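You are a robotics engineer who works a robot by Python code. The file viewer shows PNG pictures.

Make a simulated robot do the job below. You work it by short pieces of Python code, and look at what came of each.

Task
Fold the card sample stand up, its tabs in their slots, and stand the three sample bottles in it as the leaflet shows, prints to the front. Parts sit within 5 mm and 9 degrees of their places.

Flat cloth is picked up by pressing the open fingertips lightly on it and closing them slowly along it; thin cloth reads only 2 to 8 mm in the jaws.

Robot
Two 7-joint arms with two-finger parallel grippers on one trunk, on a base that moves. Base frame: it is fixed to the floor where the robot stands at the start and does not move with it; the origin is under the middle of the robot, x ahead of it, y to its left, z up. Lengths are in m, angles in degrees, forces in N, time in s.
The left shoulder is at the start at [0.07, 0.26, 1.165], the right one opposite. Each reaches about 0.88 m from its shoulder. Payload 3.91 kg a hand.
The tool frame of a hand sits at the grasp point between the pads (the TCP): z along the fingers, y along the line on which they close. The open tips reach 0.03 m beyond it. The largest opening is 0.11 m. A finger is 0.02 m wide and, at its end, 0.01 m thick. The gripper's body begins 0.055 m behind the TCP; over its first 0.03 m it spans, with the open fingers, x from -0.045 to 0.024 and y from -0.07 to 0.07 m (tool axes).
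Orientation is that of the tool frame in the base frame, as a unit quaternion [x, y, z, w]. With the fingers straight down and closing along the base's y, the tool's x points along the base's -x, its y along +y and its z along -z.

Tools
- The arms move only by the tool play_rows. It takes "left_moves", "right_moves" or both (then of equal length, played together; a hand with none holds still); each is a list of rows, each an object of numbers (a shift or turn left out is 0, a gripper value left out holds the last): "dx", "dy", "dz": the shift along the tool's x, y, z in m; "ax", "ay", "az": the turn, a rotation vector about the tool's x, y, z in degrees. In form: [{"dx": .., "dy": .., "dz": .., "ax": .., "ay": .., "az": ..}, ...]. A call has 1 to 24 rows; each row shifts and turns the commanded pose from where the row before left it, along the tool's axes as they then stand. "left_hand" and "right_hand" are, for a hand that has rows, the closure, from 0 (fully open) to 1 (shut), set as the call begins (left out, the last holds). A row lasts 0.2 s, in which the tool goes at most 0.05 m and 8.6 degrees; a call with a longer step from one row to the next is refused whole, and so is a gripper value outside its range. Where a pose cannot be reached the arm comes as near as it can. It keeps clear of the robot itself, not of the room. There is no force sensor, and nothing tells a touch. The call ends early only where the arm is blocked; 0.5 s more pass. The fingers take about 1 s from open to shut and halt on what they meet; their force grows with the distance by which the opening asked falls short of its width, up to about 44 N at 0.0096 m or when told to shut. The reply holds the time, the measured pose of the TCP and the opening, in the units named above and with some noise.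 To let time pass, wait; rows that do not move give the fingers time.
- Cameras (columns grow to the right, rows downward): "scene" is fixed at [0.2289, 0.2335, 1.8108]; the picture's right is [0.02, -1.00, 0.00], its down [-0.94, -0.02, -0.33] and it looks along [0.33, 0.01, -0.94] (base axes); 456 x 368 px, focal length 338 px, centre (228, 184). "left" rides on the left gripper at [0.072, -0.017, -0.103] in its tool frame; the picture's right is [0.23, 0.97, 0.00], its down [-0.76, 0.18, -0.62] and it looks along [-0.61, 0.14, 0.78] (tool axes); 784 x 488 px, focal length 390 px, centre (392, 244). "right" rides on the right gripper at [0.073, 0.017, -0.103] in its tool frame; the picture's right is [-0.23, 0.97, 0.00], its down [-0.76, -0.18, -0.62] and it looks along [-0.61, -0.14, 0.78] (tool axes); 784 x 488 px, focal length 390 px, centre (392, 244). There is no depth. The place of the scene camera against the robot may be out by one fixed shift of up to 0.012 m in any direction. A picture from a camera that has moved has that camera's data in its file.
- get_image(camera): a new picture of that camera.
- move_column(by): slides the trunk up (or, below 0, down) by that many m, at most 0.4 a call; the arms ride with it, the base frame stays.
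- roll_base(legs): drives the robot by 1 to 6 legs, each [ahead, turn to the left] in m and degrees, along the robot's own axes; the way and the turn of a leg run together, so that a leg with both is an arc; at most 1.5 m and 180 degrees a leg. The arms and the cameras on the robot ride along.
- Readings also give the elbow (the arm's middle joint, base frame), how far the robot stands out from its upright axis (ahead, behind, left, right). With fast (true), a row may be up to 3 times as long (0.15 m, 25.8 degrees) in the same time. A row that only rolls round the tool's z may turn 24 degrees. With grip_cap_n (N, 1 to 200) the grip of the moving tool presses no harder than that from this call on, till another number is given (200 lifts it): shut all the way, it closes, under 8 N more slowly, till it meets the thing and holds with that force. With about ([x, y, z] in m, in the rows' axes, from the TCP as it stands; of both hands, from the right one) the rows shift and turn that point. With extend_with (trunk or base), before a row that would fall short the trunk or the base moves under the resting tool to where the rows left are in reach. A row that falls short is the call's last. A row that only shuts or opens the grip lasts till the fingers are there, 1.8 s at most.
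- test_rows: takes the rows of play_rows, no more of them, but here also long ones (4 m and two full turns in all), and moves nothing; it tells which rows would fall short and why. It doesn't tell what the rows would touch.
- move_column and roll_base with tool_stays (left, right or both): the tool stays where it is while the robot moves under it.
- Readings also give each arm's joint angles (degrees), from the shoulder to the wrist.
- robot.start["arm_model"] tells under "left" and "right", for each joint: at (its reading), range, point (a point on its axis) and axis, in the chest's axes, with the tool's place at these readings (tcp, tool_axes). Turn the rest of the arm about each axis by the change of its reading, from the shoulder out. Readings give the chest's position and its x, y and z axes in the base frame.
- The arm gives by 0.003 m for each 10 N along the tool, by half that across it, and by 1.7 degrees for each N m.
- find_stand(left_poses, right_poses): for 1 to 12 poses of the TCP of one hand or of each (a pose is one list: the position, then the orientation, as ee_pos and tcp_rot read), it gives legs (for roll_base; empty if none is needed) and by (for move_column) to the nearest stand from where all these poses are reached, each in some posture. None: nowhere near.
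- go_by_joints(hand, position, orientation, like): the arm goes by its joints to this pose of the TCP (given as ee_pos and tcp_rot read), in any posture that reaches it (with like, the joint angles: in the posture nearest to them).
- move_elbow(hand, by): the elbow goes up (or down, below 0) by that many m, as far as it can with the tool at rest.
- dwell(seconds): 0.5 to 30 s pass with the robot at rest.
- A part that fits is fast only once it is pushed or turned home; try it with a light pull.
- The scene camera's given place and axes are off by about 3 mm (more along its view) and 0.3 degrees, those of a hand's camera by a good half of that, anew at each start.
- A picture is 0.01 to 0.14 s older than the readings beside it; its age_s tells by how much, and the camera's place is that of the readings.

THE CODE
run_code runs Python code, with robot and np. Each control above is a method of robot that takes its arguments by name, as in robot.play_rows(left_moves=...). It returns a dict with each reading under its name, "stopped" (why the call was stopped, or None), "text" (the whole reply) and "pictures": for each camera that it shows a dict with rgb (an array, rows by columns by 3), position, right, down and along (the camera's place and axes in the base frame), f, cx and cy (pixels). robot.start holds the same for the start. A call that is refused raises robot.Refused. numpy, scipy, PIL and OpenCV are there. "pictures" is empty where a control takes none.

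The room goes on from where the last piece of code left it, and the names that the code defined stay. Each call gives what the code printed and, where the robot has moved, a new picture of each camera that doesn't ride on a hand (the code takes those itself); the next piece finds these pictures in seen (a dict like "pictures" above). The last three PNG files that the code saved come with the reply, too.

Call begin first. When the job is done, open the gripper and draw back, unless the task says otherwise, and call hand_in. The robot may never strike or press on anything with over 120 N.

Request:
begin()

```text
The code runs in /workdir/runs/start0.
t: 0.0
left_ee_pos: [0.4243, 0.4677, 1.1068]
left_tcp_rot: [0.0, 1.0, 0.0, -0.001]
left_gripper_width: 0.1102
left_joint angles: [-16.9, 137.5, 13.5, 111.2, -61.5, 37.6, 134.3]
left_elbow: [0.1798, 0.5097, 1.4295]
right_ee_pos: [0.316, -0.0306, 1.1922]
right_tcp_rot: [0.002, 1.0, 0.0, -0.001]
right_gripper_width: 0.1102
right_joint angles: [133.2, 7.4, -75.5, 117.5, -83.6, 46.5, -151.3]
right_elbow: [0.3379, -0.2771, 1.4298]
trunk travel left (down, up): [-0.675, 0.265]
robot x, y, heading: [0.001, 0.0006, -0.1]
stands out: [0.479, 0.284, 0.592, 0.352]
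chest position: [0.0006, 0.0005, 1.1646]
chest axes: [[1.0, 0.0, -0.0001], [0.0, 1.0, -0.0002], [0.0001, 0.0002, 1.0]]
at 0 s; pictures: scene
```

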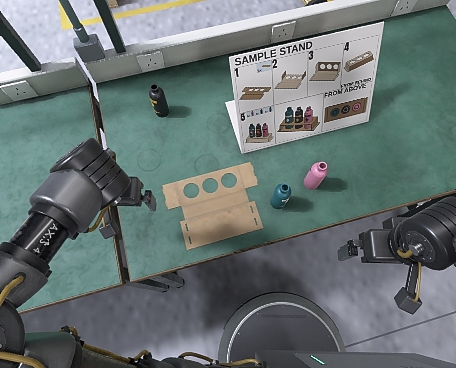

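```python
from PIL import Image
import cv2, json
print(robot.start.keys())
print(robot.start['text'] if 'text' in robot.start else '')
print(robot.start['arm_model'])
s=robot.start['pictures']['scene']
print({k:v for k,v in s.items() if k!='rgb'})
Image.fromarray(s['rgb']).resize((1368,1104),Image.LANCZOS).save('scene.png')
for c in ['left','right']:
    r=robot.get_image(camera=c)
    p=r['pictures'][c]
    print({k:v for k,v in p.items() if k!='rgb'})
    Image.fromarray(p['rgb']).save(c+'.png')
print(r['text'])
```

```text
dict_keys(['stopped', 'text', 't', 'left_ee_pos', 'left_tcp_rot', 'left_gripper_width', 'left_joint angles', 'left_elbow', 'right_ee_pos', 'right_tcp_rot', 'right_gripper_width', 'right_joint angles', 'right_elbow', 'trunk travel left (down, up)', 'robot x, y, heading', 'stands out', 'chest position', 'chest axes', 'pictures', 'arm_model'])
t: 0.0
left_ee_pos: [0.4243, 0.4677, 1.1068]
left_tcp_rot: [0.0, 1.0, 0.0, -0.001]
left_gripper_width: 0.1102
left_joint angles: [-16.9, 137.5, 13.5, 111.2, -61.5, 37.6, 134.3]
left_elbow: [0.1798, 0.5097, 1.4295]
right_ee_pos: [0.316, -0.0306, 1.1922]
right_tcp_rot: [0.002, 1.0, 0.0, -0.001]
right_gripper_width: 0.1102
right_joint angles: [133.2, 7.4, -75.5, 117.5, -83.6, 46.5, -151.3]
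right_elbow: [0.3379, -0.2771, 1.4298]
trunk travel left (down, up): [-0.675, 0.265]
robot x, y, heading: [0.001, 0.0006, -0.1]
stands out: [0.479, 0.284, 0.592, 0.352]
chest position: [0.0006, 0.0005, 1.1646]
chest axes: [[1.0, 0.0, -0.0001], [0.0, 1.0, -0.0002], [0.0001, 0.0002, 1.0]]
{'left': {'at': [-16.91, 137.52, 13.51, 111.24, -61.47, 37.6, 134.31], 'range': [[-66.0, 170.0], [-23.0, 147.0], [-147.0, 147.0], [2.0, 144.0], [-84.0, 84.0], [-115.0, 115.0], [-172.0, 172.0]], 'point': [[0.0698, 0.1876, 0.0001], [0.0698, 0.2599, 0.0001], [0.0942, 0.3366, 0.0802], [0.1813, 0.5101, 0.2631], [0.3916, 0.4337, 0.1942], [0.4246, 0.4675, 0.1328], [0.4246, 0.4675, 0.0778]], 'axis': [[0.0, -1.0, -0.0002], [0.9568, 0.0001, -0.2908], [-0.2144, -0.6752, -0.7057], [0.0326, 0.7172, -0.6961], [-0.5535, -0.567, -0.6101], [-0.7156, 0.6985, 0.0001], [0.0001, 0.0, 1.0]], 'slides': [False, False, False, False, False, False, False], 'tcp': [0.4246, 0.4675, -0.0572], 'tool_axes': [[-1.0, -0.0001, 0.0001], [-0.0001, 1.0, 0.0], [-0.0001, 0.0, -1.0]]}, 'right': {'at': [133.18, 7.42, -75.51, 117.52, -83.65, 46.5, -151.34], 'range': [[-66.0, 170.0], [-23.0, 147.0], [-147.0, 147.0], [2.0, 144.0], [-84.0, 84.0], [-115.0, 115.0], [-172.0, 172.0]], 'point': [[0.0698, -0.188, 0.0], [0.0698, -0.2604, 0.0], [0.1519, -0.275, 0.0771], [0.3409, -0.2795, 0.2652], [0.2657, -0.0578, 0.2701], [0.3151, -0.0309, 0.2167], [0.3151, -0.0309, 0.1617]], 'axis': [[0.0, -1.0, -0.0002], [0.6844, 0.0001, -0.7291], [0.723, -0.1292, 0.6787], [-0.6862, -0.2482, 0.6837], [0.6041, 0.329, 0.7258], [-0.4786, 0.8781, 0.0003], [0.0004, 0.0006, -1.0]], 'slides': [False, False, False, False, False, False, False], 'tcp': [0.3151, -0.0308, 0.0267], 'tool_axes': [[-1.0, 0.0012, -0.0004], [0.0012, 1.0, 0.0006], [0.0004, 0.0006, -1.0]]}}
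{'position': array([0.2289, 0.2335, 1.8108]), 'right': array([ 0.0246, -0.9997,  0.    ]), 'down': array([-0.9438, -0.0232, -0.3298]), 'along': array([ 0.3297,  0.0081, -0.9441]), 'f': 337.9, 'cx': 228.0, 'cy': 184.0, 'age_s': 0.068}
{'position': array([0.3536, 0.4502, 1.2108]), 'right': array([-0.2285,  0.9735,  0.0015]), 'down': array([0.761 , 0.1776, 0.624 ]), 'along': array([ 0.6072,  0.1437, -0.7814]), 'f': 389.8, 'cx': 392.0, 'cy': 244.0, 'age_s': 0.045}
{'position': array([ 0.2434, -0.0135,  1.2944]), 'right': array([0.2273, 0.9739, 0.0011]), 'down': array([ 0.7611, -0.1783,  0.6237]), 'along': array([ 0.6075, -0.1408, -0.7817]), 'f': 389.8, 'cx': 392.0, 'cy': 244.0, 'age_s': 0.039}
taken
at 0 s; pictures: scene.png, left.png, right.png
```

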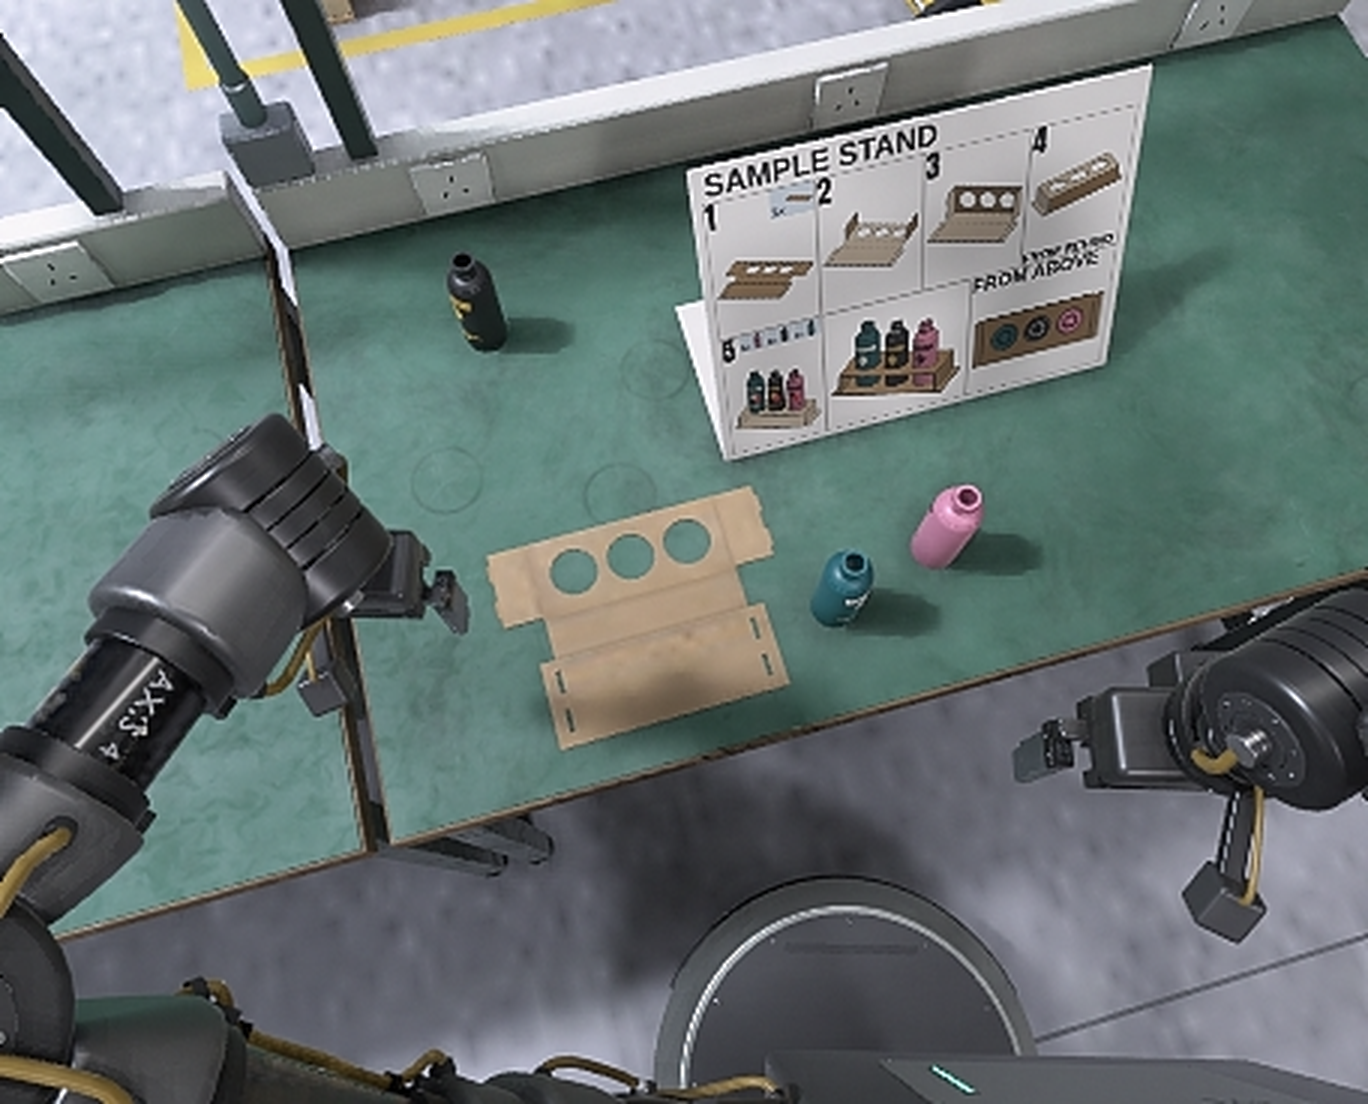

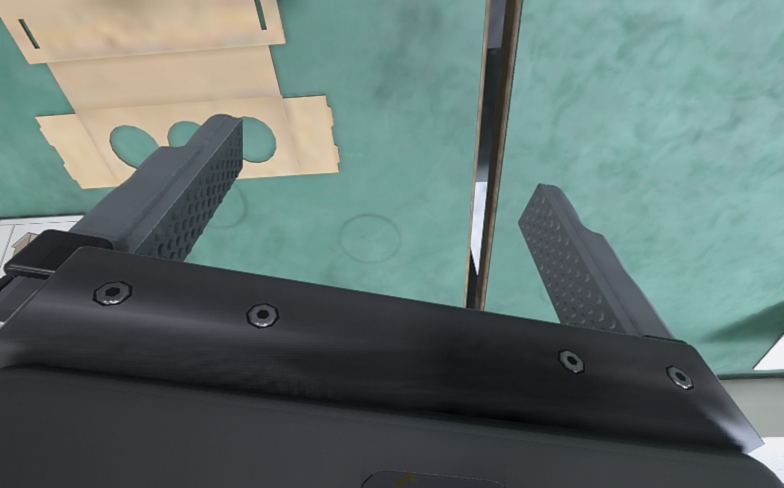

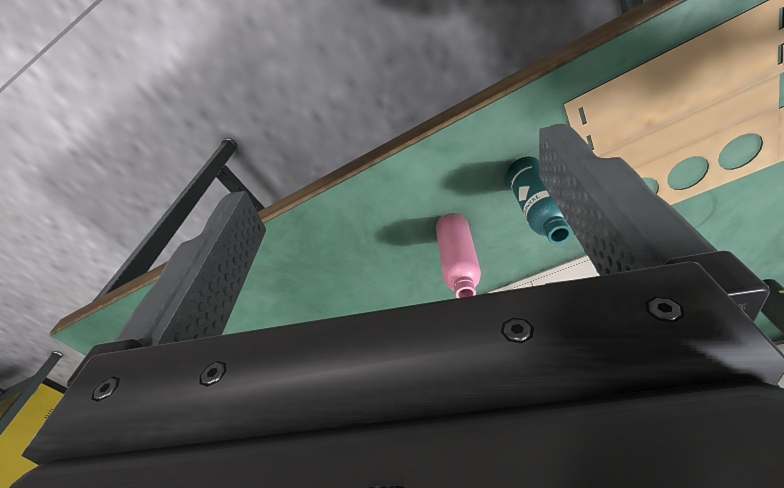

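```python
import time
from scipy.spatial.transform import Rotation as Rot
np.set_printoptions(precision=4,suppress=True,linewidth=160)
def ray(p,u,v):
    d=np.array(p['along'])+np.array(p['right'])*(u-p['cx'])/p['f']+np.array(p['down'])*(v-p['cy'])/p['f']
    return np.array(p['position']),d/np.linalg.norm(d)
def onz(p,u,v,z):
    o,d=ray(p,u,v); return o+d*(z-o[2])/d[2]
def proj(p,X):
    d=np.array(X)-np.array(p['position']); z=d@p['along']
    return np.stack([p['cx']+p['f']*(d@p['right'])/z,p['cy']+p['f']*(d@p['down'])/z],-1)
def tri(*obs):
    A=np.zeros((3,3));b=np.zeros(3);rs=[]
    for p,u,v in obs:
        o,d=ray(p,u,v);M=np.eye(3)-np.outer(d,d);A+=M;b+=M@o;rs.append((o,M))
    X=np.linalg.solve(A,b)
    return X,[round(float(np.linalg.norm(M@(X-o))),4) for o,M in rs]
S0=robot.start['pictures']['scene']
L0=robot.get_image(camera='left')['pictures']['left']
R0=robot.get_image(camera='right')['pictures']['right']
print(tri((S0,487/3,556/3),(L0,339,172)))
print(tri((S0,505/3,629/3),(L0,326,95)))
print(tri((S0,541/3,664/3),(L0,285,43)))
print(tri((S0,751/3,486/3),(L0,82,189)))
print(tri((S0,790/3,683/3),(R0,564,103)))
print(tri((S0,966/3,497/3),(R0,465,292)))
print(tri((S0,855/3,561/3),(R0,558,234)))
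```

```text
(array([0.5586, 0.4412, 0.841 ]), [0.0003, 0.0003])
(array([0.4841, 0.4175, 0.8358]), [0.0, 0.0])
(array([0.4474, 0.3783, 0.8416]), [0.0009, 0.0009])
(array([0.6403, 0.1744, 0.8445]), [0.0, 0.0])
(array([0.4304, 0.1382, 0.8612]), [0.001, 0.001])
(array([ 0.5755, -0.0059,  0.9809]), [0.0015, 0.0015])
(array([0.512 , 0.0942, 0.9835]), [0.0016, 0.0016])
at 0 s; pictures: none, as the robot has not moved
```

```python
ZT=0.84
for n,(u,v) in dict(lf_bl=(727,459),lf_br=(1107,364),edge1=(390,843),edge2=(1360,572),black=(490,338),teal=(835,610),pink=(930,553),c1=(562,749),c2=(790,683),c3=(751,486),c4=(487,556),lback=(678,307),wall1=(300,250),wall2=(1340,15),gap=(270,260)).items():
    print(n,onz(S0,u/3,v/3,ZT))
ST={}
def upd(r):
    for k,v in r.items():
        if k not in('pictures','text'): ST[k]=v
    return r
upd(robot.start)
def pose(h):
    return np.array(ST[h+'_ee_pos'],float),Rot.from_quat(ST[h+'_tcp_rot'])
def pic(c,name=None,rot=True):
    r=robot.get_image(camera=c); upd(r); p=r['pictures'][c]
    if name:
        im=Image.fromarray(p['rgb'])
        im.save(name+'.png')
    return p
r=robot.get_image(camera='right'); print(r.keys())
def mkrows(p0,R0,wps,step=0.04,astep=7.5,n=None):
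    rows=[];p,R=np.array(p0),R0
    for (p1,R1) in wps:
        p1=np.array(p1,float)
        rv=(R.inv()*R1).as_rotvec()
        k=n or max(1,int(np.ceil(max(np.linalg.norm(p1-p)/step,np.degrees(np.linalg.norm(rv))/astep))))
        pa,Ra=p,R
        for i in range(1,k+1):
            pn=pa+(p1-pa)*i/k; Rn=Ra*Rot.from_rotvec(rv*i/k)
            d=R.inv().apply(pn-p); a=np.degrees((R.inv()*Rn).as_rotvec())
            rows.append(dict(dx=float(d[0]),dy=float(d[1]),dz=float(d[2]),ax=float(a[0]),ay=float(a[1]),az=float(a[2])))
            p,R=pn,Rn
    return rows
def RZ(deg): return Rot.from_euler('z',deg,degrees=True)
def RY(deg): return Rot.from_euler('y',deg,degrees=True)
def RX(deg): return Rot.from_euler('x',deg,degrees=True)
DOWN=Rot.from_quat([0,1,0,0])
def test(h,wps):
    p,R=pose(h); rows=mkrows(p,R,wps,n=1)
    r=robot.test_rows(**{h+'_moves':rows}); return r['text']
Rl=RZ(10)*RY(-35)*DOWN
print(Rl.as_matrix())
print(test('right',[([0.52,-0.08,1.10],Rl)]))
```

```text
lf_bl [0.6722 0.1993 0.84  ]
lf_br [ 0.7952 -0.2115  0.84  ]
edge1 [0.2772 0.5058 0.84  ]
edge2 [ 0.5633 -0.4395  0.84  ]
black [0.8109 0.4603 0.84  ]
teal [0.5105 0.0902 0.84  ]
pink [ 0.573  -0.0076  0.84  ]
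c1 [0.3669 0.3528 0.84  ]
c2 [0.4358 0.1357 0.84  ]
c3 [0.6422 0.1741 0.84  ]
c4 [0.5587 0.4412 0.84  ]
lback [0.8552 0.2555 0.84  ]
wall1 [0.9193 0.6854 0.84  ]
wall2 [ 1.2958 -0.5571  0.84  ]
gap [0.9052 0.7172 0.84  ]
dict_keys(['stopped', 'text', 'taken', 'pictures'])
[[-0.8067 -0.1736  0.5649]
 [-0.1422  0.9848  0.0996]
 [-0.5736 -0.     -0.8192]]
every row is in reach
at 0 s; pictures: scene
```

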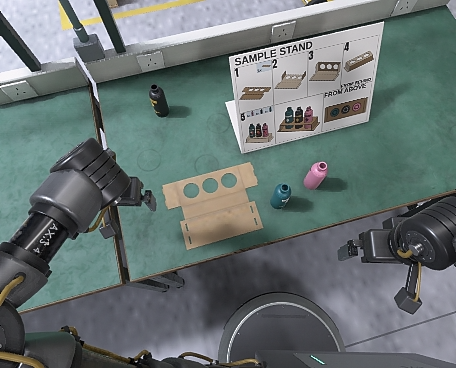

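```python
CMD={}
def go(h,wps,hand=None,step=0.04,astep=7.5,n=None,meas=False,quiet=False,**kw):
    if isinstance(wps,tuple): wps=[wps]
    p,R=pose(h) if (meas or h not in CMD) else CMD[h]
    rows=mkrows(p,R,wps,step,astep,n)
    for i in range(0,len(rows),24):
        a={h+'_moves':rows[i:i+24]}
        if hand is not None: a[h+'_hand']=hand
        r=upd(robot.play_rows(**a,**kw))
        if r['stopped']: 
            print('STOPPED',r['stopped']); print(r['text']); CMD.pop(h,None); return r
    CMD[h]=(np.array(wps[-1][0],float),wps[-1][1])
    pm,Rm=pose(h)
    if not quiet: print(h,'at',pm,'err mm',np.round((pm-CMD[h][0])*1000,1),'ang',np.round(np.degrees((Rm*CMD[h][1].inv()).as_rotvec()),1),'w',ST[h+'_gripper_width'],'t',ST['t'])
    return r
def save(p,name,rot=True,scale=1,crop=None):
    im=Image.fromarray(p['rgb'])
    if crop: im=im.crop(crop)
    if scale!=1: im=im.resize((int(im.width*scale),int(im.height*scale)),Image.BICUBIC)
    if rot: im=im.rotate(180)
    im.save(name+'.png')
Rl=RZ(22)*RY(-38)*DOWN
r=go('right',([0.55,-0.06,1.12],Rl))
print(r['text'])
p=pic('right'); save(p,'a',scale=2)
```

```text
right at [ 0.5019 -0.0518  1.1359] err mm [-48.1   8.2  15.9] ang [-1.5  7.9 -4.7] w 0.1102 t 2.1
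t: 2.1
left_ee_pos: [0.424, 0.4678, 1.1068]
left_tcp_rot: [0.0, 1.0, 0.0, -0.001]
left_gripper_width: 0.1102
left_joint angles: [-17.0, 137.5, 13.5, 111.2, -61.4, 37.5, 134.3]
left_elbow: [0.1793, 0.5107, 1.426]
right_ee_pos: [0.5019, -0.0518, 1.1359]
right_tcp_rot: [-0.142, 0.955, 0.049, 0.255]
right_gripper_width: 0.1102
right_joint angles: [159.5, -4.0, -146.1, 118.9, -14.3, 11.3, -172.3]
right_elbow: [0.2251, -0.215, 1.5113]
right hand out of reach, approached as far as the arm can: row 6 (row 6: joint 3, 7 at its end (1 is at the shoulder); short by 0.017 m and 3.0 degrees)
right joints allow a turn about the tool's z of: [350.0, 0.0]
trunk travel left (down, up): [-0.675, 0.265]
robot x, y, heading: [0.001, 0.0006, -0.1]
stands out: [0.542, 0.284, 0.593, 0.323]
chest position: [0.0005, 0.0007, 1.1645]
chest axes: [[1.0, -0.0002, 0.0004], [0.0002, 1.0, -0.0003], [-0.0004, 0.0003, 1.0]]
at 2 s; pictures: scene, a.png
```

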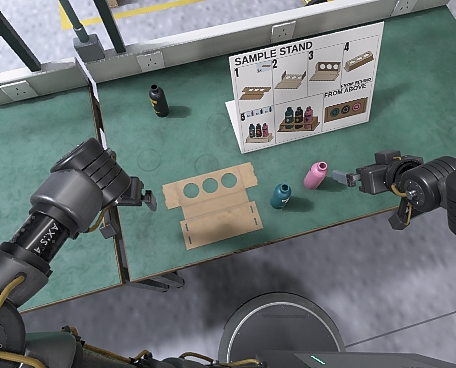

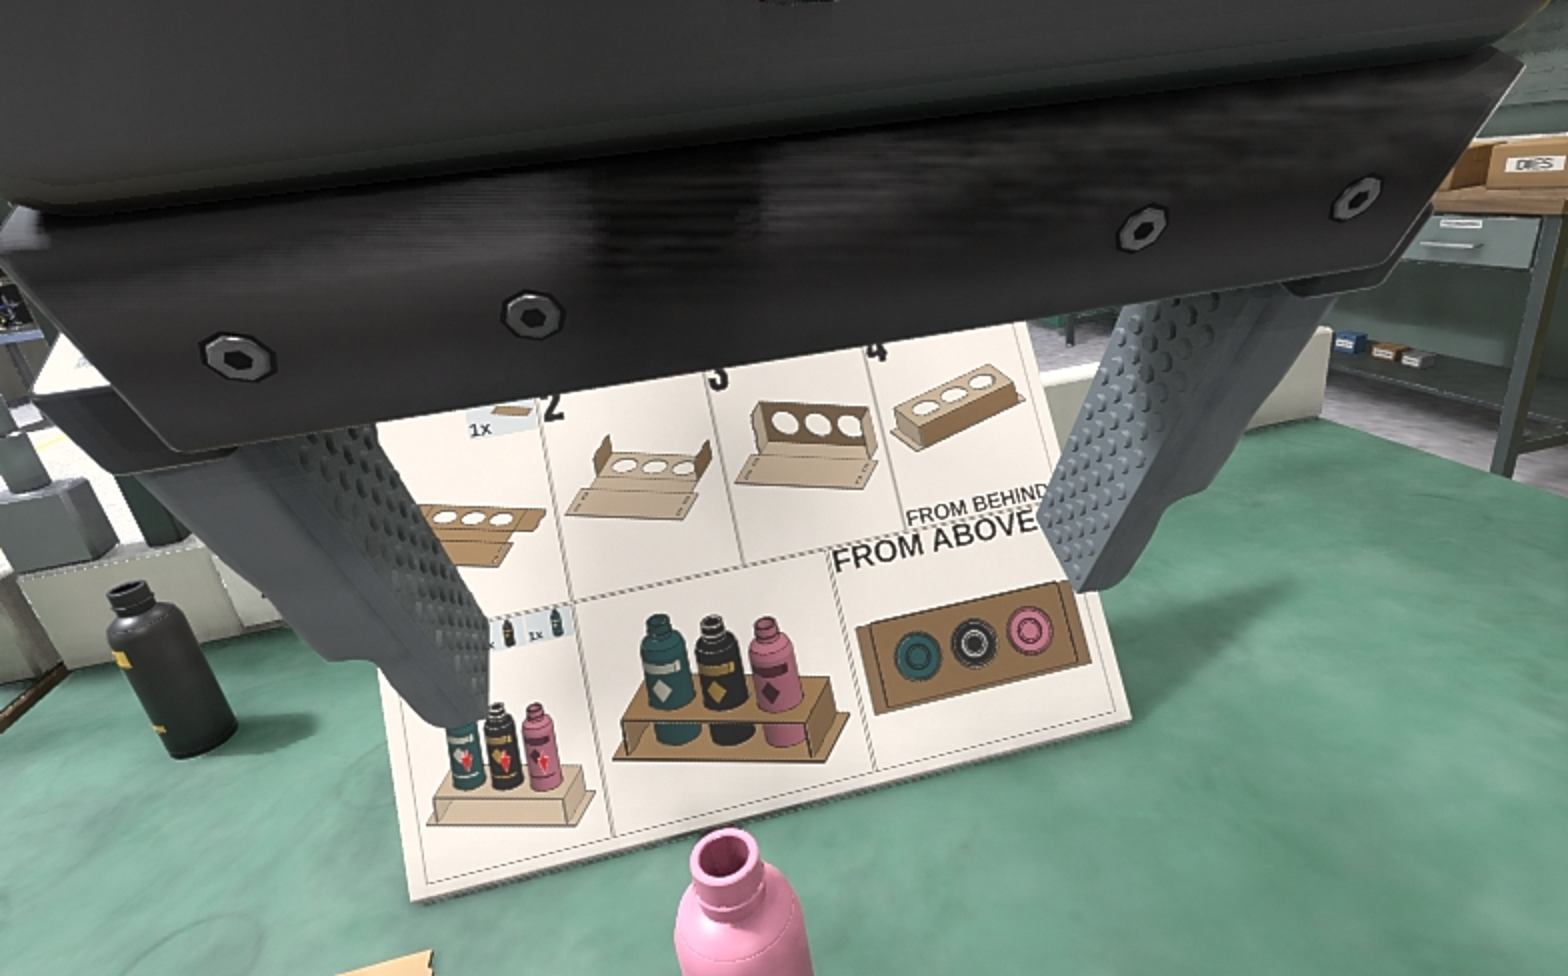

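```python
AM=robot.start['arm_model']
from scipy.optimize import least_squares
def fk_chest(h,q,all=False):
    m=AM[h]; R=np.eye(3); t=np.zeros(3); pts=[]
    for i in range(7):
        a=np.array(m['axis'][i]);a=a/np.linalg.norm(a);p=np.array(m['point'][i])
        pts.append(R@p+t)
        Ri=Rot.from_rotvec(a*np.radians(q[i]-m['at'][i])).as_matrix()
        t=R@(p-Ri@p)+t; R=R@Ri
    P=R@np.array(m['tcp'])+t; Rm=R@np.array(m['tool_axes']).T
    return (P,Rm,pts) if all else (P,Rm)
def chest():
    return np.array(ST['chest position']),np.array(ST['chest axes']).T
def fk(h,q,ch=None):
    c,A=ch or chest(); P,Rm,pts=fk_chest(h,q,True)
    return c+A@P,A@Rm,[c+A@x for x in pts]
for h in ['left','right']:
    P,Rm,pts=fk(h,ST[h+'_joint angles']); print(P,pose(h)[0],np.degrees((Rot.from_matrix(Rm)*pose(h)[1].inv()).magnitude()),pts[3],ST[h+'_elbow'])
def ik(h,p,R,q0,ch=None,wm=0.02):
    rg=np.array(AM[h]['range']);mid=rg.mean(1);hw=(rg[:,1]-rg[:,0])/2
    def f(q):
        P,Rm,_=fk(h,q,ch)
        return np.r_[(P-p)*100,(Rot.from_matrix(Rm)*R.inv()).as_rotvec()*20,wm*((q-mid)/hw)**3*5]
    s=least_squares(f,np.clip(q0,rg[:,0]+1,rg[:,1]-1),bounds=(rg[:,0],rg[:,1]),x_scale=50,max_nfev=60)
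    r=f(s.x); return s.x,np.linalg.norm(r[:6]),np.min(np.minimum(s.x-rg[:,0],rg[:,1]-s.x))
def iks(h,p,R,ch=None,n=12,seed=0):
    rg=np.array(AM[h]['range']);rs=np.random.RandomState(seed);out=[]
    for i in range(n):
        q,e,m=ik(h,np.array(p),R,rg[:,0]+(rg[:,1]-rg[:,0])*rs.uniform(.15,.85,7),ch)
        if e<0.1 and not any(np.abs(q-o[0]).max()<15 for o in out): out.append((q,m,fk(h,q,ch)[2][3]))
    return sorted(out,key=lambda o:-o[1])
t0=time.time()
for o in iks('right',[0.55,-0.06,1.12],Rl): print(np.round(o[0]),round(o[1]),o[2])
print(time.time()-t0)
```

```text
[0.4257 0.4683 1.1068] [0.424  0.4678 1.1068] 0.17419065764145178 [0.1822 0.5109 1.4273] [0.1793, 0.5107, 1.426]
[ 0.5011 -0.051   1.135 ] [ 0.5019 -0.0518  1.1359] 0.17126263216856694 [ 0.2259 -0.2159  1.5082] [0.2251, -0.215, 1.5113]
[ 127.   18. -104.  115.  -63.   -6.  167.] 5 [ 0.3703 -0.3482  1.3799]
2.5676796436309814
at 2 s; pictures: none, as the robot has not moved
```

```python
def go(h,wps,hand=None,step=0.04,astep=7.5,n=None,meas=False,quiet=False,**kw):
    if isinstance(wps,tuple): wps=[wps]
    p,R=pose(h) if (meas or h not in CMD) else CMD[h]
    rows=mkrows(p,R,wps,step,astep,n)
    for i in range(0,len(rows),24):
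        a={h+'_moves':rows[i:i+24]}
        if hand is not None: a[h+'_hand']=hand
        r=upd(robot.play_rows(**a,**kw))
        if r['stopped'] or 'out of reach' in r['text'] or 'blocked' in r['text']: 
            print('STOPPED',r['stopped']); print(r['text']); CMD.pop(h,None); raise RuntimeError('short')
    CMD[h]=(np.array(wps[-1][0],float),wps[-1][1])
    pm,Rm=pose(h)
    if not quiet: print(h,'at',pm,'err mm',np.round((pm-CMD[h][0])*1000,1),'ang',np.round(np.degrees((Rm*CMD[h][1].inv()).as_rotvec()),1),'w',ST[h+'_gripper_width'],'t',ST['t'],'q',ST[h+'_joint angles'])
    return r
def goj(h,p,R,like=None):
    a=dict(hand=h,position=[float(x) for x in p],orientation=[float(x) for x in R.as_quat()])
    if like is not None: a['like']=[float(x) for x in like]
    r=upd(robot.go_by_joints(**a)); CMD.pop(h,None)
    pm,Rm=pose(h)
    print(h,'at',pm,'err',np.round((pm-p)*1000,1),'q',ST[h+'_joint angles'],r['stopped'])
    return r
CMD={}
p,R=pose('right')
wp=[([0.57,-0.02,1.17],RZ(10)*RY(-40)*DOWN)]
print(test('right',wp))
Rc=RZ(5)*RY(10)*DOWN
print(test('left',[([0.43,0.31,1.02],Rc)]))
for o in iks('left',[0.43,0.31,1.02],Rc): print(np.round(o[0]),round(o[1]),o[2])
for o in iks('right',[0.45,0.1,0.9],RZ(17)*DOWN): print(np.round(o[0]),round(o[1]),o[2])
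```

```text
every row is in reach
every row is in reach
[ 130.   41. -127.  119.  -71.   32.  166.] 6 [0.3137 0.4886 1.3461]
[ 118.  -23. -131.   89.  -38.   27. -172.] 0 [ 0.3781 -0.0904  1.3087]
[ 101.  -16. -106.   83.  -72.   13.  172.] 0 [ 0.421  -0.1283  1.2272]
at 2 s; pictures: scene
```

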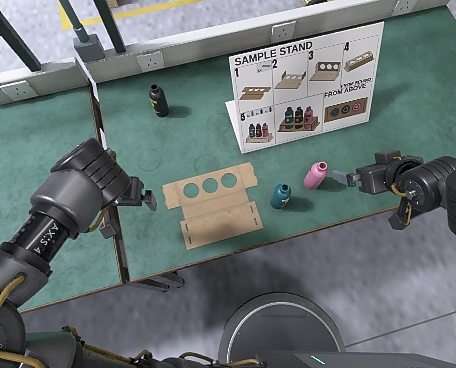

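```python
go('right',wp)
p=pic('right'); save(p,'a',scale=2); PR1=p
go('left',[([0.43,0.31,1.02],Rc)])
p=pic('left'); save(p,'b',scale=2); PL1=p
```

```text
right at [ 0.5673 -0.0185  1.1663] err mm [-2.7  1.5 -3.7] ang [ 0.1 -0.3  0.2] w 0.1102 t 3.1 q [151.0, -3.6, -134.7, 106.5, -34.7, 7.2, -171.4]
left at [0.4297 0.3101 1.0169] err mm [-0.3  0.1 -3.1] ang [-0.2 -0.1 -0.3] w 0.1102 t 4.6 q [-46.2, 141.3, 46.4, 119.3, -64.9, 32.1, 166.9]
at 5 s; pictures: scene, a.png, b.png
```

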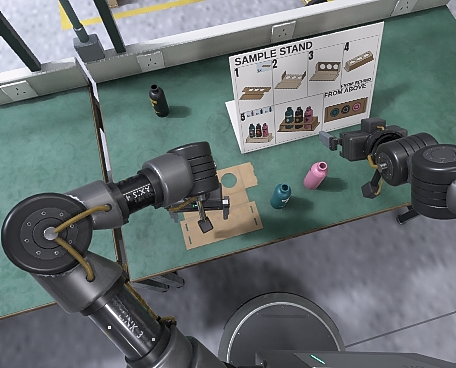

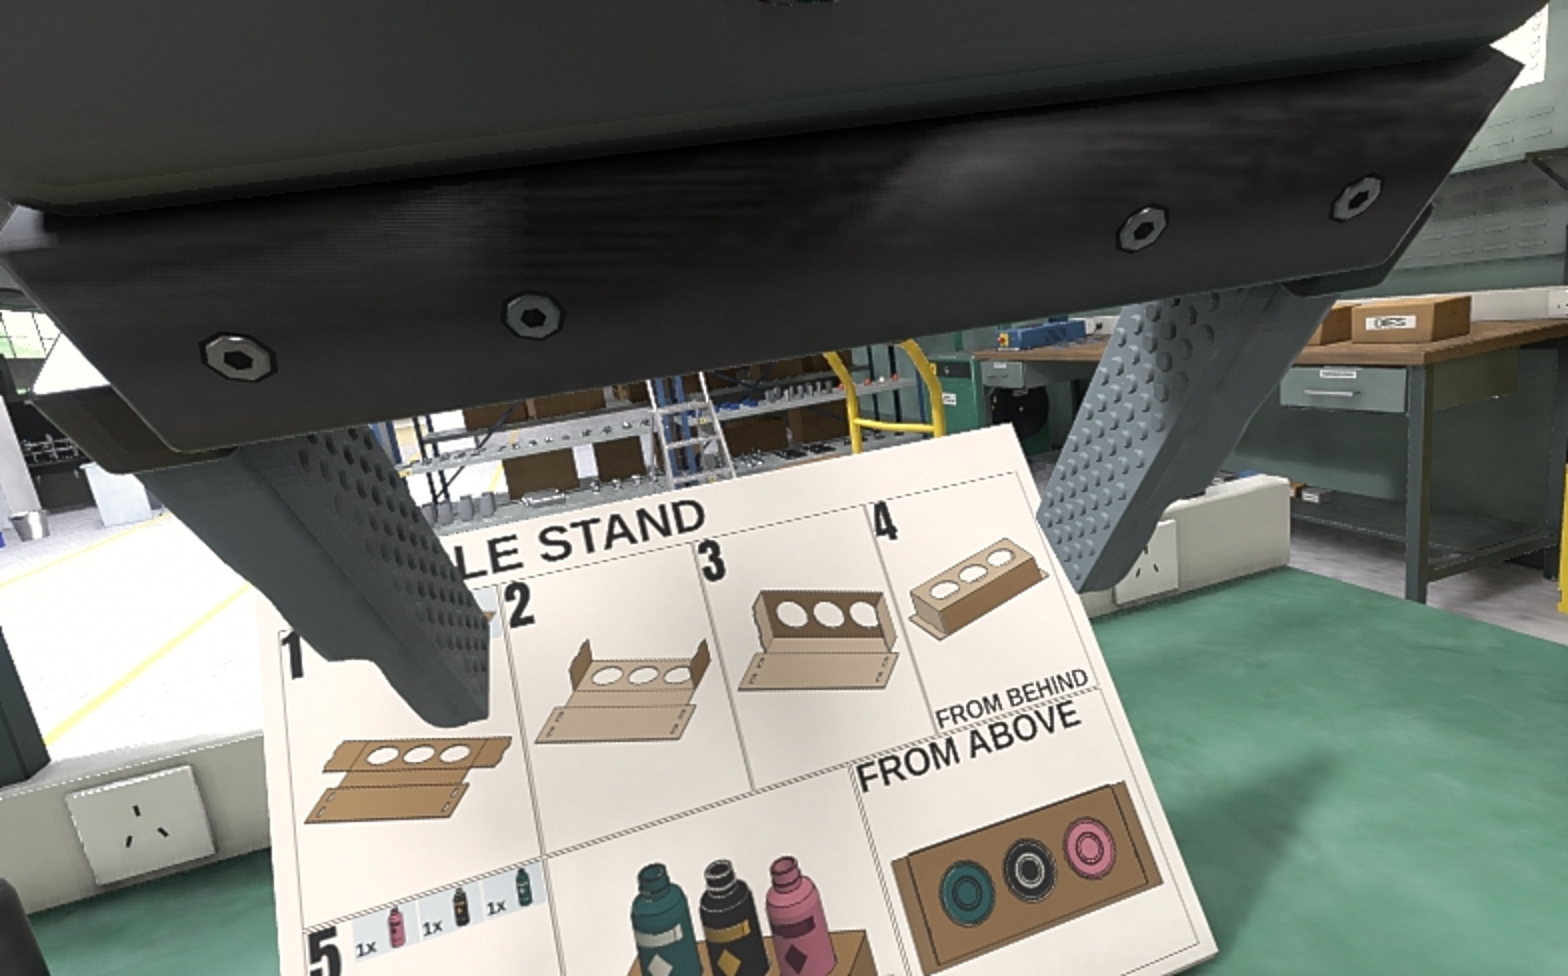

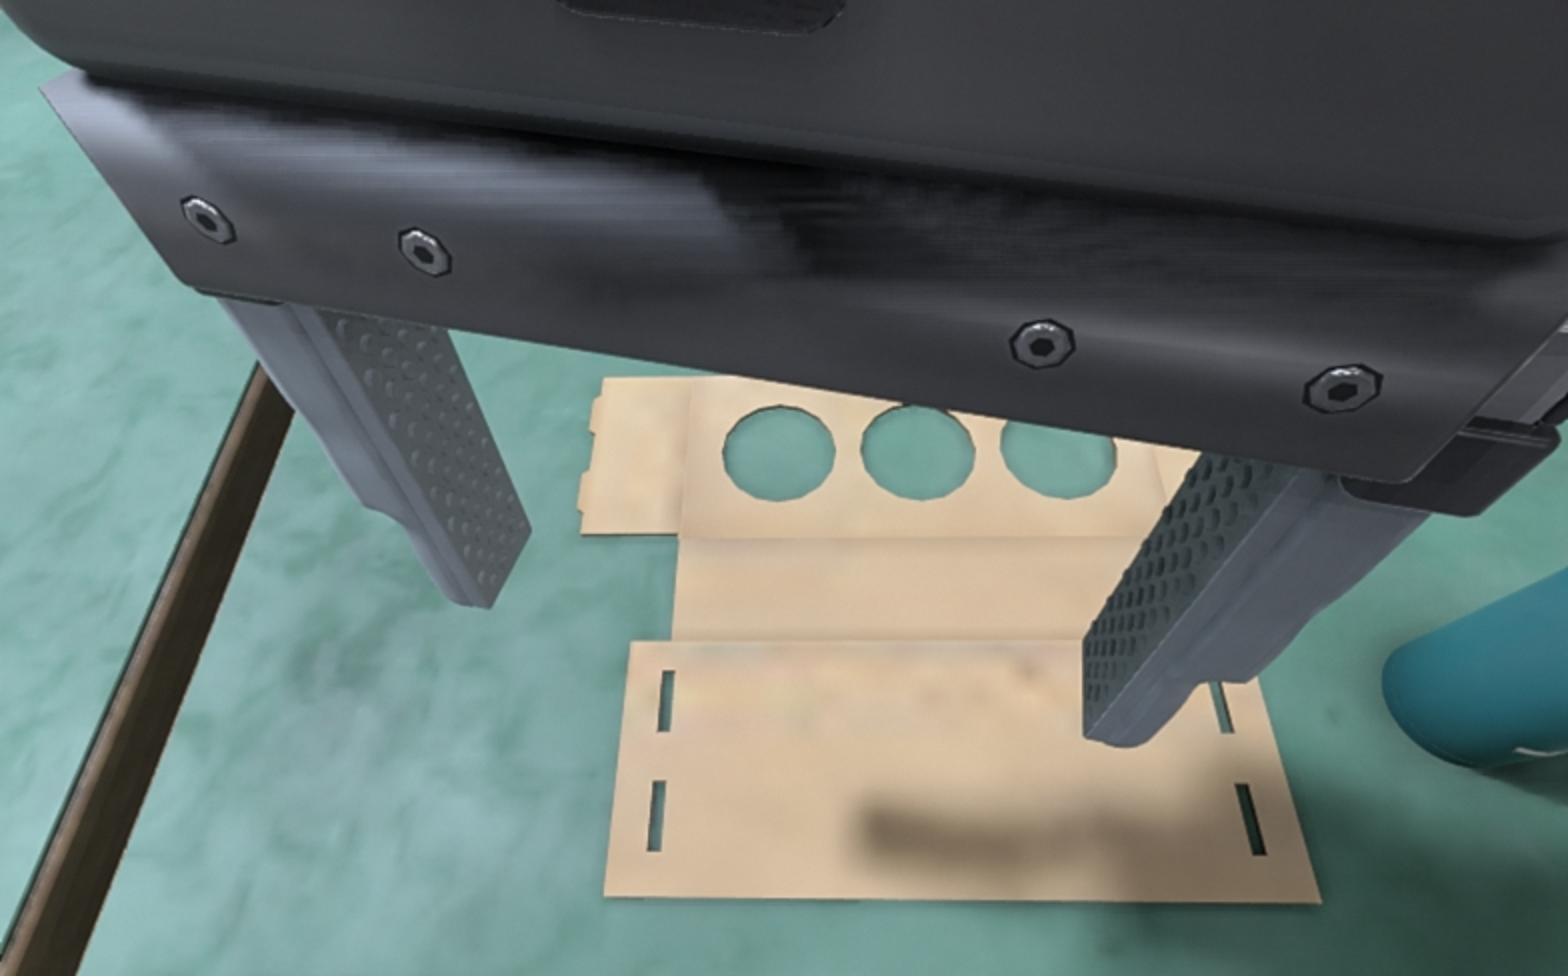

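```python
go('right',([0.45,-0.10,1.17],RZ(0)*RY(-20)*DOWN))
go('left',[([0.53,0.33,1.02],Rc)])
p=pic('left'); save(p,'a',scale=2,rot=False); PL2=p
save(PL1,'b',scale=2,rot=False)
```

```text
right at [ 0.4469 -0.1016  1.1672] err mm [-3.1 -1.6 -2.8] ang [ 0.3 -0.6  0.3] w 0.1102 t 6.0 q [153.9, 11.9, -120.9, 121.1, -50.9, 26.3, -163.2]
left at [0.5285 0.3293 1.0219] err mm [-1.5 -0.7  1.9] ang [ 0.1 -0.  -0.2] w 0.1102 t 7.3 q [-58.2, 146.8, 54.5, 90.0, -79.9, 34.5, 143.8]
at 7 s; pictures: scene, a.png, b.png
```

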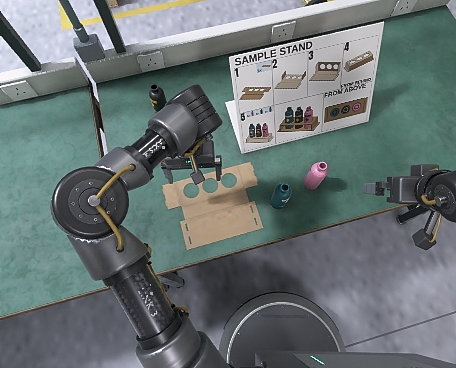

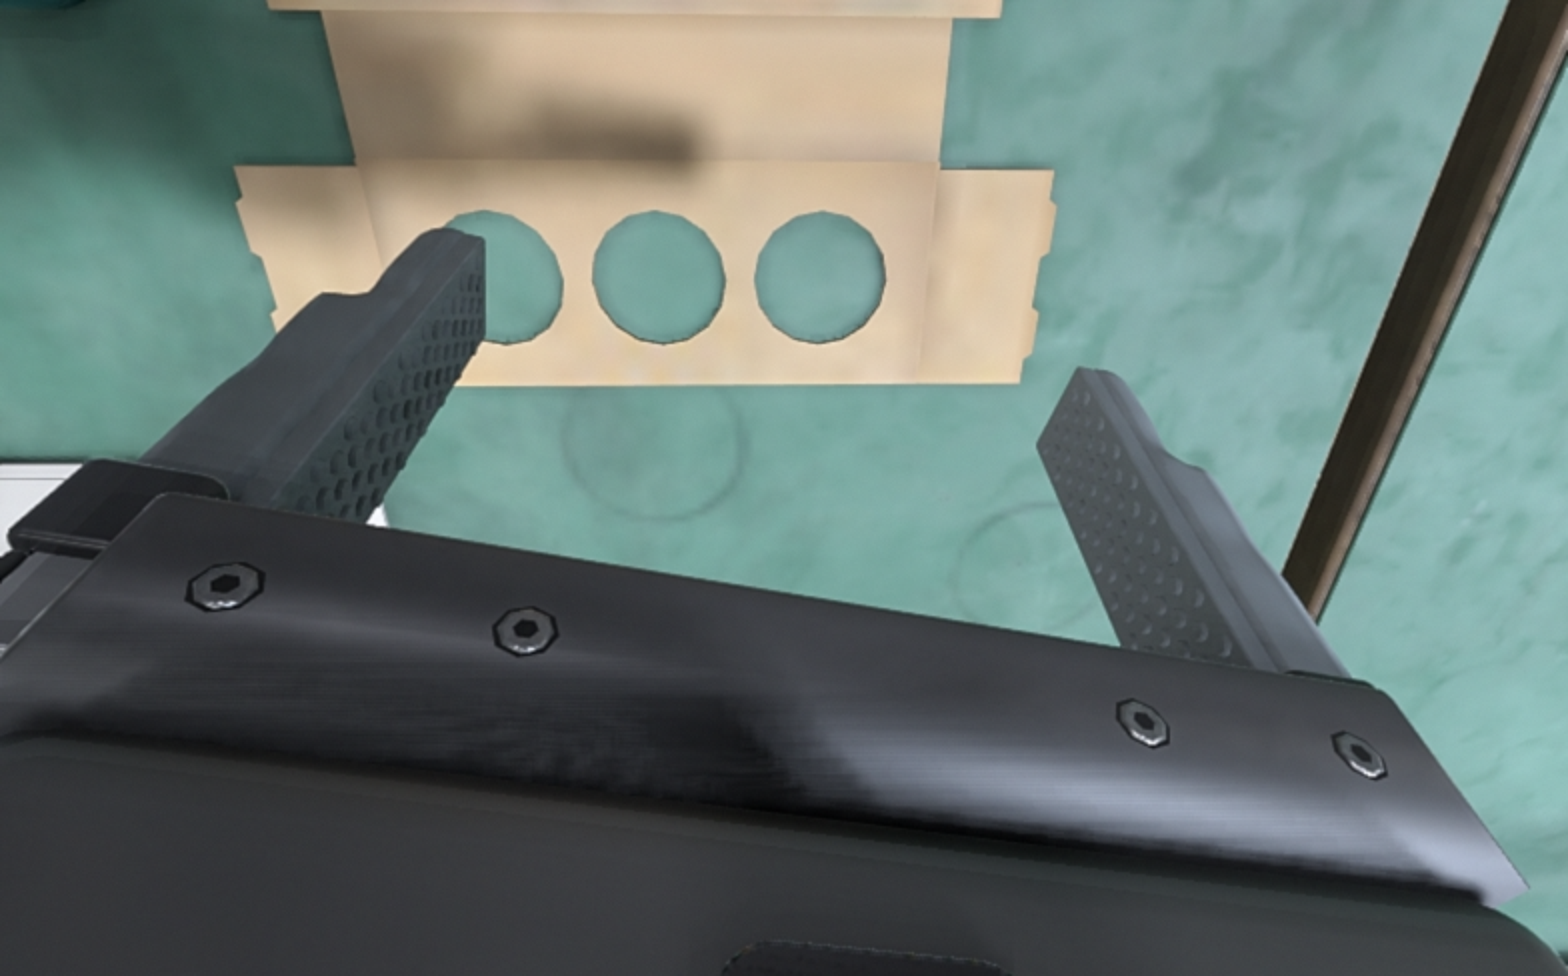

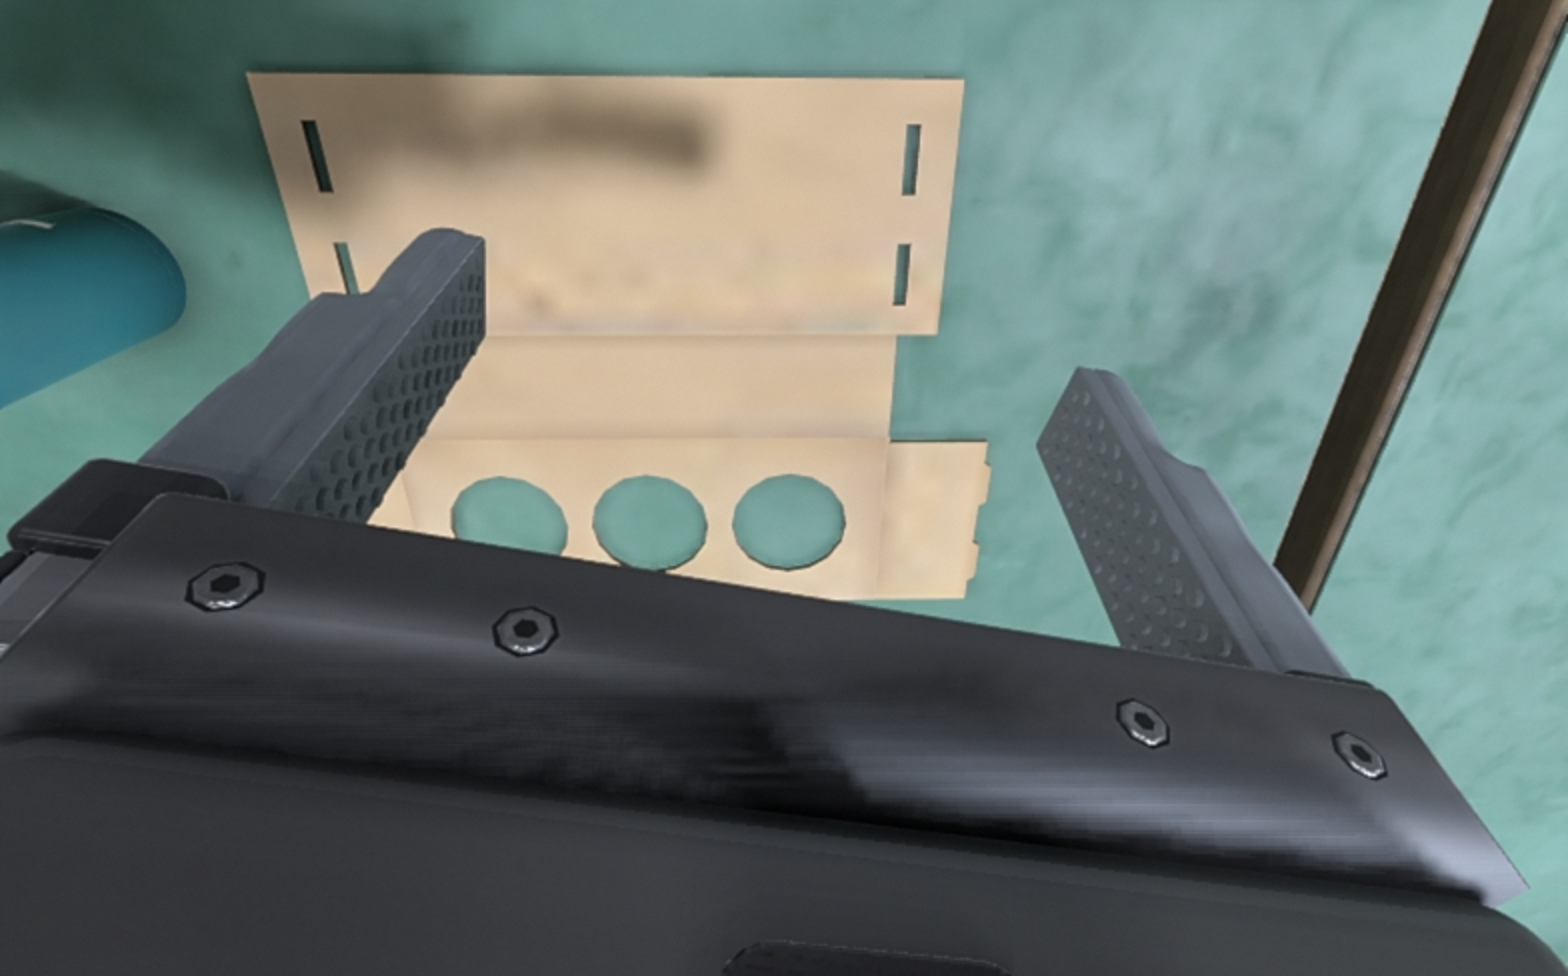

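```python
def T2(a,b): return tri((PL1,a[0]/2,a[1]/2),(PL2,b[0]/2,b[1]/2))
for n,a,b in [('flapL near out',(987,443),(1054,171)),('flapL far',(965,598),(1019,382)),('baseL back',(937,334),(1000,18)),('hole L',(789,522),(820,277)),('hole M',(650,523),(659,277)),('flapL near in',(890,442),(940,169))]:
    print(n,T2(a,b))
zc=0.842
A=onz(PL1,246/2,72/2,zc);B=onz(PL1,965/2,79/2,zc);print(A,B,np.linalg.norm(A-B),np.degrees(np.arctan2(*(B-A)[[1,0]]))-90)
```

```text
flapL near out (array([0.4774, 0.4156, 0.8567]), [0.0008, 0.0008])
flapL far (array([0.55  , 0.4384, 0.8567]), [0.0006, 0.0006])
baseL back (array([0.4423, 0.3791, 0.8555]), [0.0007, 0.0007])
hole L (array([0.5351, 0.3515, 0.8558]), [0.0007, 0.0007])
hole M (array([0.5525, 0.2966, 0.8546]), [0.0007, 0.0007])
flapL near in (array([0.4886, 0.3786, 0.8554]), [0.0007, 0.0007])
[0.4312 0.1338 0.842 ] [0.362  0.3571 0.842 ] 0.23373847420896443 17.223442478208966
at 7 s; pictures: none, as the robot has not moved
```

```python
zc=0.8557
A=onz(PL1,246/2,72/2,zc);B=onz(PL1,965/2,79/2,zc);TH=np.degrees(np.arctan2(*(B-A)[[1,0]]))-90
print(A,B,np.linalg.norm(A-B),TH)
a=onz(PL2,268/2,10/2,zc);b=onz(PL2,1000/2,18/2,zc);print(a,b,np.degrees(np.arctan2(*(b-a)[[1,0]]))-90)
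O=(a+b)/2
def toC(P): return RZ(-TH).apply(np.array(P)-O)
for n,p,u,v in [('base fr R',PL1,246,72),('base fr L',PL1,965,79),('base bk L',PL1,937,334),('slotL1 a',PL1,907,124),('slotL1 b',PL1,921,124),('slotL1 c',PL1,916,195),('slotL2 a',PL1,897,243),('slotL2 c',PL1,906,305),('slotR1 a',PL1,301,120),('slotR1 b',PL1,316,120),('slotR1 c',PL1,334,192),
 ('bk L',PL2,952,18),('bk R',PL2,320,11),('bk top L',PL2,940,162),('bk top R',PL2,355,159),('flapL in',PL2,940,169),('flapL out',PL2,1054,171),('flapL far',PL2,1019,382),('creaseL far',PL2,918,383),('tab1',PL2,1057,205),('tab1b',PL2,1049,254),('tab2',PL2,1038,311),('tab2b',PL2,1031,354),('flapR out',PL2,234,166),('flapR in',PL2,357,167),('holeL',PL2,820,277),('holeM',PL2,659,277),('holeM l',PL2,593,275),('holeM r',PL2,725,279),('holeM n',PL2,657,210),('holeM f',PL2,663,344),('holeR r',PL2,564,285)]:
    print(n,np.round(toC(onz(p,u/2,v/2,zc))*1000,1))
print(O)
for n,u,v in [('edge',1510,0),('edge',1283,573)]: print(toC(onz(PL2,u/2,v/2,zc)))
```

```text
[0.4287 0.1411 0.8557] [0.3627 0.3538 0.8557] 0.22272293552075384 17.223442478208966
[0.509  0.1666 0.8557] [0.4422 0.3797 0.8557] 17.404736559781583
base fr R [ -83.9 -112.3    0. ]
base fr L [-83.9 110.4   0. ]
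base bk L [ -0.6 110.2   0. ]
slotL1 a [-70.9  93.    0. ]
slotL1 b [-70.9  97.6   0. ]
slotL1 c [-49.1  98.    0. ]
slotL2 a [-33.3  92.8   0. ]
slotL2 c [-11.4  97.8   0. ]
slotR1 a [-70.7 -99.5   0. ]
slotR1 b [-70.7 -94.9   0. ]
slotR1 c [-49.2 -95.    0. ]
bk L [-0.2 96.5  0. ]
bk R [  0.4 -96.3   0. ]
bk top L [41.5 97.3  0. ]
bk top R [ 41.9 -96.3   0. ]
flapL in [43.7 97.5  0. ]
flapL out [ 44.1 136.8   0. ]
flapL far [120.5 136.8   0. ]
creaseL far [120.8  97.2   0. ]
tab1 [ 55.1 139.8  -0. ]
tab1b [ 71.8 140.    0. ]
tab2 [ 92.5 139.5   0. ]
tab2b [109.2 139.6   0. ]
flapR out [  44.3 -135.7    0. ]
flapR in [ 44.3 -96.2   0. ]
holeL [80.1 57.9  0. ]
holeM [80.2  0.4  0. ]
holeM l [ 79.5 -22.9   0. ]
holeM r [80.9 23.8  0. ]
holeM n [57.4  1.2  0. ]
holeM f [104.9   0.2   0. ]
holeR r [ 83.1 -33.5   0. ]
[0.4756 0.2732 0.8557]
[-0.0073  0.274   0.    ]
[0.2128 0.2723 0.    ]
at 7 s; pictures: none, as the robot has not moved
```

```python
def rod(a,th):
    x,y,z=a;c=np.cos(th);s=np.sin(th);C=1-c
    return np.array([[c+x*x*C,x*y*C-z*s,x*z*C+y*s],[y*x*C+z*s,c+y*y*C,y*z*C-x*s],[z*x*C-y*s,z*y*C+x*s,c+z*z*C]])
MD={h:dict(ax=[np.array(a)/np.linalg.norm(a) for a in AM[h]['axis']],pt=[np.array(p) for p in AM[h]['point']],at=np.array(AM[h]['at']),tcp=np.array(AM[h]['tcp']),ta=np.array(AM[h]['tool_axes']).T,rg=np.array(AM[h]['range'])) for h in AM}
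def fkJ(h,q,ch):
    m=MD[h];c,A=ch;R=A.copy();t=c.copy();pts=[];axs=[]
    for i in range(7):
        p=m['pt'][i];pts.append(R@p+t);axs.append(R@m['ax'][i])
        Ri=rod(m['ax'][i],np.radians(q[i]-m['at'][i]));t=R@(p-Ri@p)+t;R=R@Ri
    P=R@m['tcp']+t;pts=np.array(pts);axs=np.array(axs)
    return P,R@m['ta'],pts,np.vstack([np.cross(axs,P-pts).T,axs.T])
def ik(h,p,R,q0,ch=None,it=60,ns=1.0):
    ch=ch or chest();rg=MD[h]['rg'];mid=rg.mean(1);hw=(rg[:,1]-rg[:,0])/2;q=np.array(q0,float);Rt=R.as_matrix();W=np.array([1,1,1,.3,.3,.3])
    for k in range(it):
        P,Rm,pts,J=fkJ(h,q,ch)
        e=np.r_[p-P,cv2.Rodrigues(Rt@Rm.T)[0].ravel()]*W;J=J*W[:,None]
        Jp=J.T@np.linalg.inv(J@J.T+1e-4*np.eye(6))
        dq=np.degrees(Jp@e)
        if k<it-6:
            g=-((q-mid)/hw)**5*15*ns; n=np.linalg.svd(J)[2][-1]; dq=dq+n*(n@g)
        mx=np.abs(dq).max()
        if mx>20: dq*=20/mx
        q=np.clip(q+dq,rg[:,0],rg[:,1])
    return q,np.linalg.norm(e),np.min(np.minimum(q-rg[:,0],rg[:,1]-q)),pts
def iks(h,p,R,ch=None,n=8,seed=0):
    rg=MD[h]['rg'];rs=np.random.RandomState(seed);out=[]
    for i in range(n):
        q,e,m,pts=ik(h,np.array(p),R,rg[:,0]+(rg[:,1]-rg[:,0])*rs.uniform(.15,.85,7),ch)
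        if e<0.002 and not any(np.abs(q-o[0]).max()<20 for o in out): out.append((q,m,pts[3]))
    return sorted(out,key=lambda o:-o[1])
TH=17.3;ZC=0.8557
def C(x,y,z=0): return O+RZ(TH).apply(np.array([x,y,z])/1000.)
def CR(yaw=0,rx=0,ry=0): return RZ(TH)*RX(rx)*RY(ry)*RZ(yaw)*DOWN
for dz in [0,0.12]:
  ch=(np.array([0.02,0.01,1.165+dz]),RZ(28).as_matrix())
  for h,y in [('left',124),('right',-124)]:
    for yaw in [0,90,180,-90]:
        o=iks(h,C(82,y,30),CR(yaw),ch)
        print(dz,h,yaw,[(np.round(a[0]).astype(int).tolist(),round(a[1]),np.round(a[2],2).tolist()) for a in o[:2]])
```

```text
0 left 0 [([97, 6, -112, 62, -74, 16, 136], 10, [0.29, 0.46, 1.2])]
0 left 90 [([101, 5, -122, 65, -66, 23, -129], 18, [0.29, 0.45, 1.22])]
0 left 180 [([99, 6, -118, 63, -70, 20, -42], 14, [0.29, 0.46, 1.21])]
0 left -90 [([99, 6, -117, 63, -70, 20, 48], 14, [0.29, 0.46, 1.21])]
0 right 0 [([97, 11, -106, 77, -77, 10, 167], 5, [0.56, -0.05, 1.2])]
0 right 90 [([101, 10, -116, 80, -68, 15, 81], 16, [0.55, -0.04, 1.22])]
0 right 180 [([101, 10, -116, 80, -68, 15, -9], 16, [0.55, -0.04, 1.23])]
0 right -90 [([102, 10, -117, 80, -67, 16, -98], 17, [0.55, -0.04, 1.23])]
0.12 left 0 [([81, 4, -103, 46, -74, 2, 123], 10, [0.29, 0.44, 1.22]), ([40, -9, -10, 66, 0, -106, 3], 9, [0.22, 0.34, 1.02])]
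0.12 left 90 [([86, 2, -120, 53, -63, 15, -136], 21, [0.3, 0.44, 1.25]), ([40, -8, -12, 66, 5, -106, 89], 9, [0.22, 0.34, 1.02])]
0.12 left 180 [([83, 3, -109, 48, -70, 7, -53], 14, [0.29, 0.44, 1.23]), ([47, -9, -29, 52, 63, -107, 134], 8, [0.25, 0.34, 1.05])]
0.12 left -90 [([83, 3, -110, 49, -70, 8, 37], 14, [0.29, 0.44, 1.23]), ([40, -10, -3, 65, -20, -107, -72], 8, [0.22, 0.34, 1.02])]
0.12 right 0 [([79, 10, -98, 65, -77, -6, 156], 7, [0.55, -0.04, 1.21]), ([33, -6, -20, 78, 16, -113, 16], 2, [0.38, -0.03, 0.99])]
0.12 right 90 [([84, 9, -110, 68, -68, 3, 72], 16, [0.55, -0.04, 1.24]), ([32, -9, -13, 79, -1, -112, -63], 3, [0.37, -0.03, 0.99])]
0.12 right 180 [([85, 9, -111, 68, -68, 3, -18], 16, [0.55, -0.04, 1.24])]
0.12 right -90 [([85, 8, -113, 69, -67, 4, -107], 17, [0.55, -0.03, 1.24]), ([35, -4, -27, 77, 31, -114, 97], 1, [0.4, -0.04, 0.99])]
at 7 s; pictures: none, as the robot has not moved
```

```python
go('left',[([0.42,0.42,1.16],DOWN)])
for h,p in [('left',[0.40,0.36,1.16]),('right',[0.40,-0.22,1.16])]:
    q,e,m,pts=ik(h,np.array(p),RZ(180)*DOWN,[100,8,-118,70,-70,18,-30]); print(q,e,m)
    goj(h,np.array(p),RZ(180)*DOWN,like=q)
print(ST)
```

```text
left at [0.4195 0.4198 1.1597] err mm [-0.5 -0.2 -0.3] ang [0.  0.  0.1] w 0.1102 t 8.9 q [-16.7, 137.7, 28.7, 111.7, -73.2, 42.8, 138.0]
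[ 154.297    46.6552 -127.2253  119.6581  -83.7273   41.69    -28.9274] 6.888752704931532e-16 0.2726563069558381
Traceback (most recent call last):
  File "code12", line 4, in <module>
    goj(h,np.array(p),RZ(180)*DOWN,like=q)
    ~~~^^^^^^^^^^^^^^^^^^^^^^^^^^^^^^^^^^^
  File "code6", line 18, in goj
    r=upd(robot.go_by_joints(**a)); CMD.pop(h,None)
          ~~~~~~~~~~~~~~~~~~^^^^^
Refused: it found no way there; nothing moved
at 9 s; pictures: scene
```

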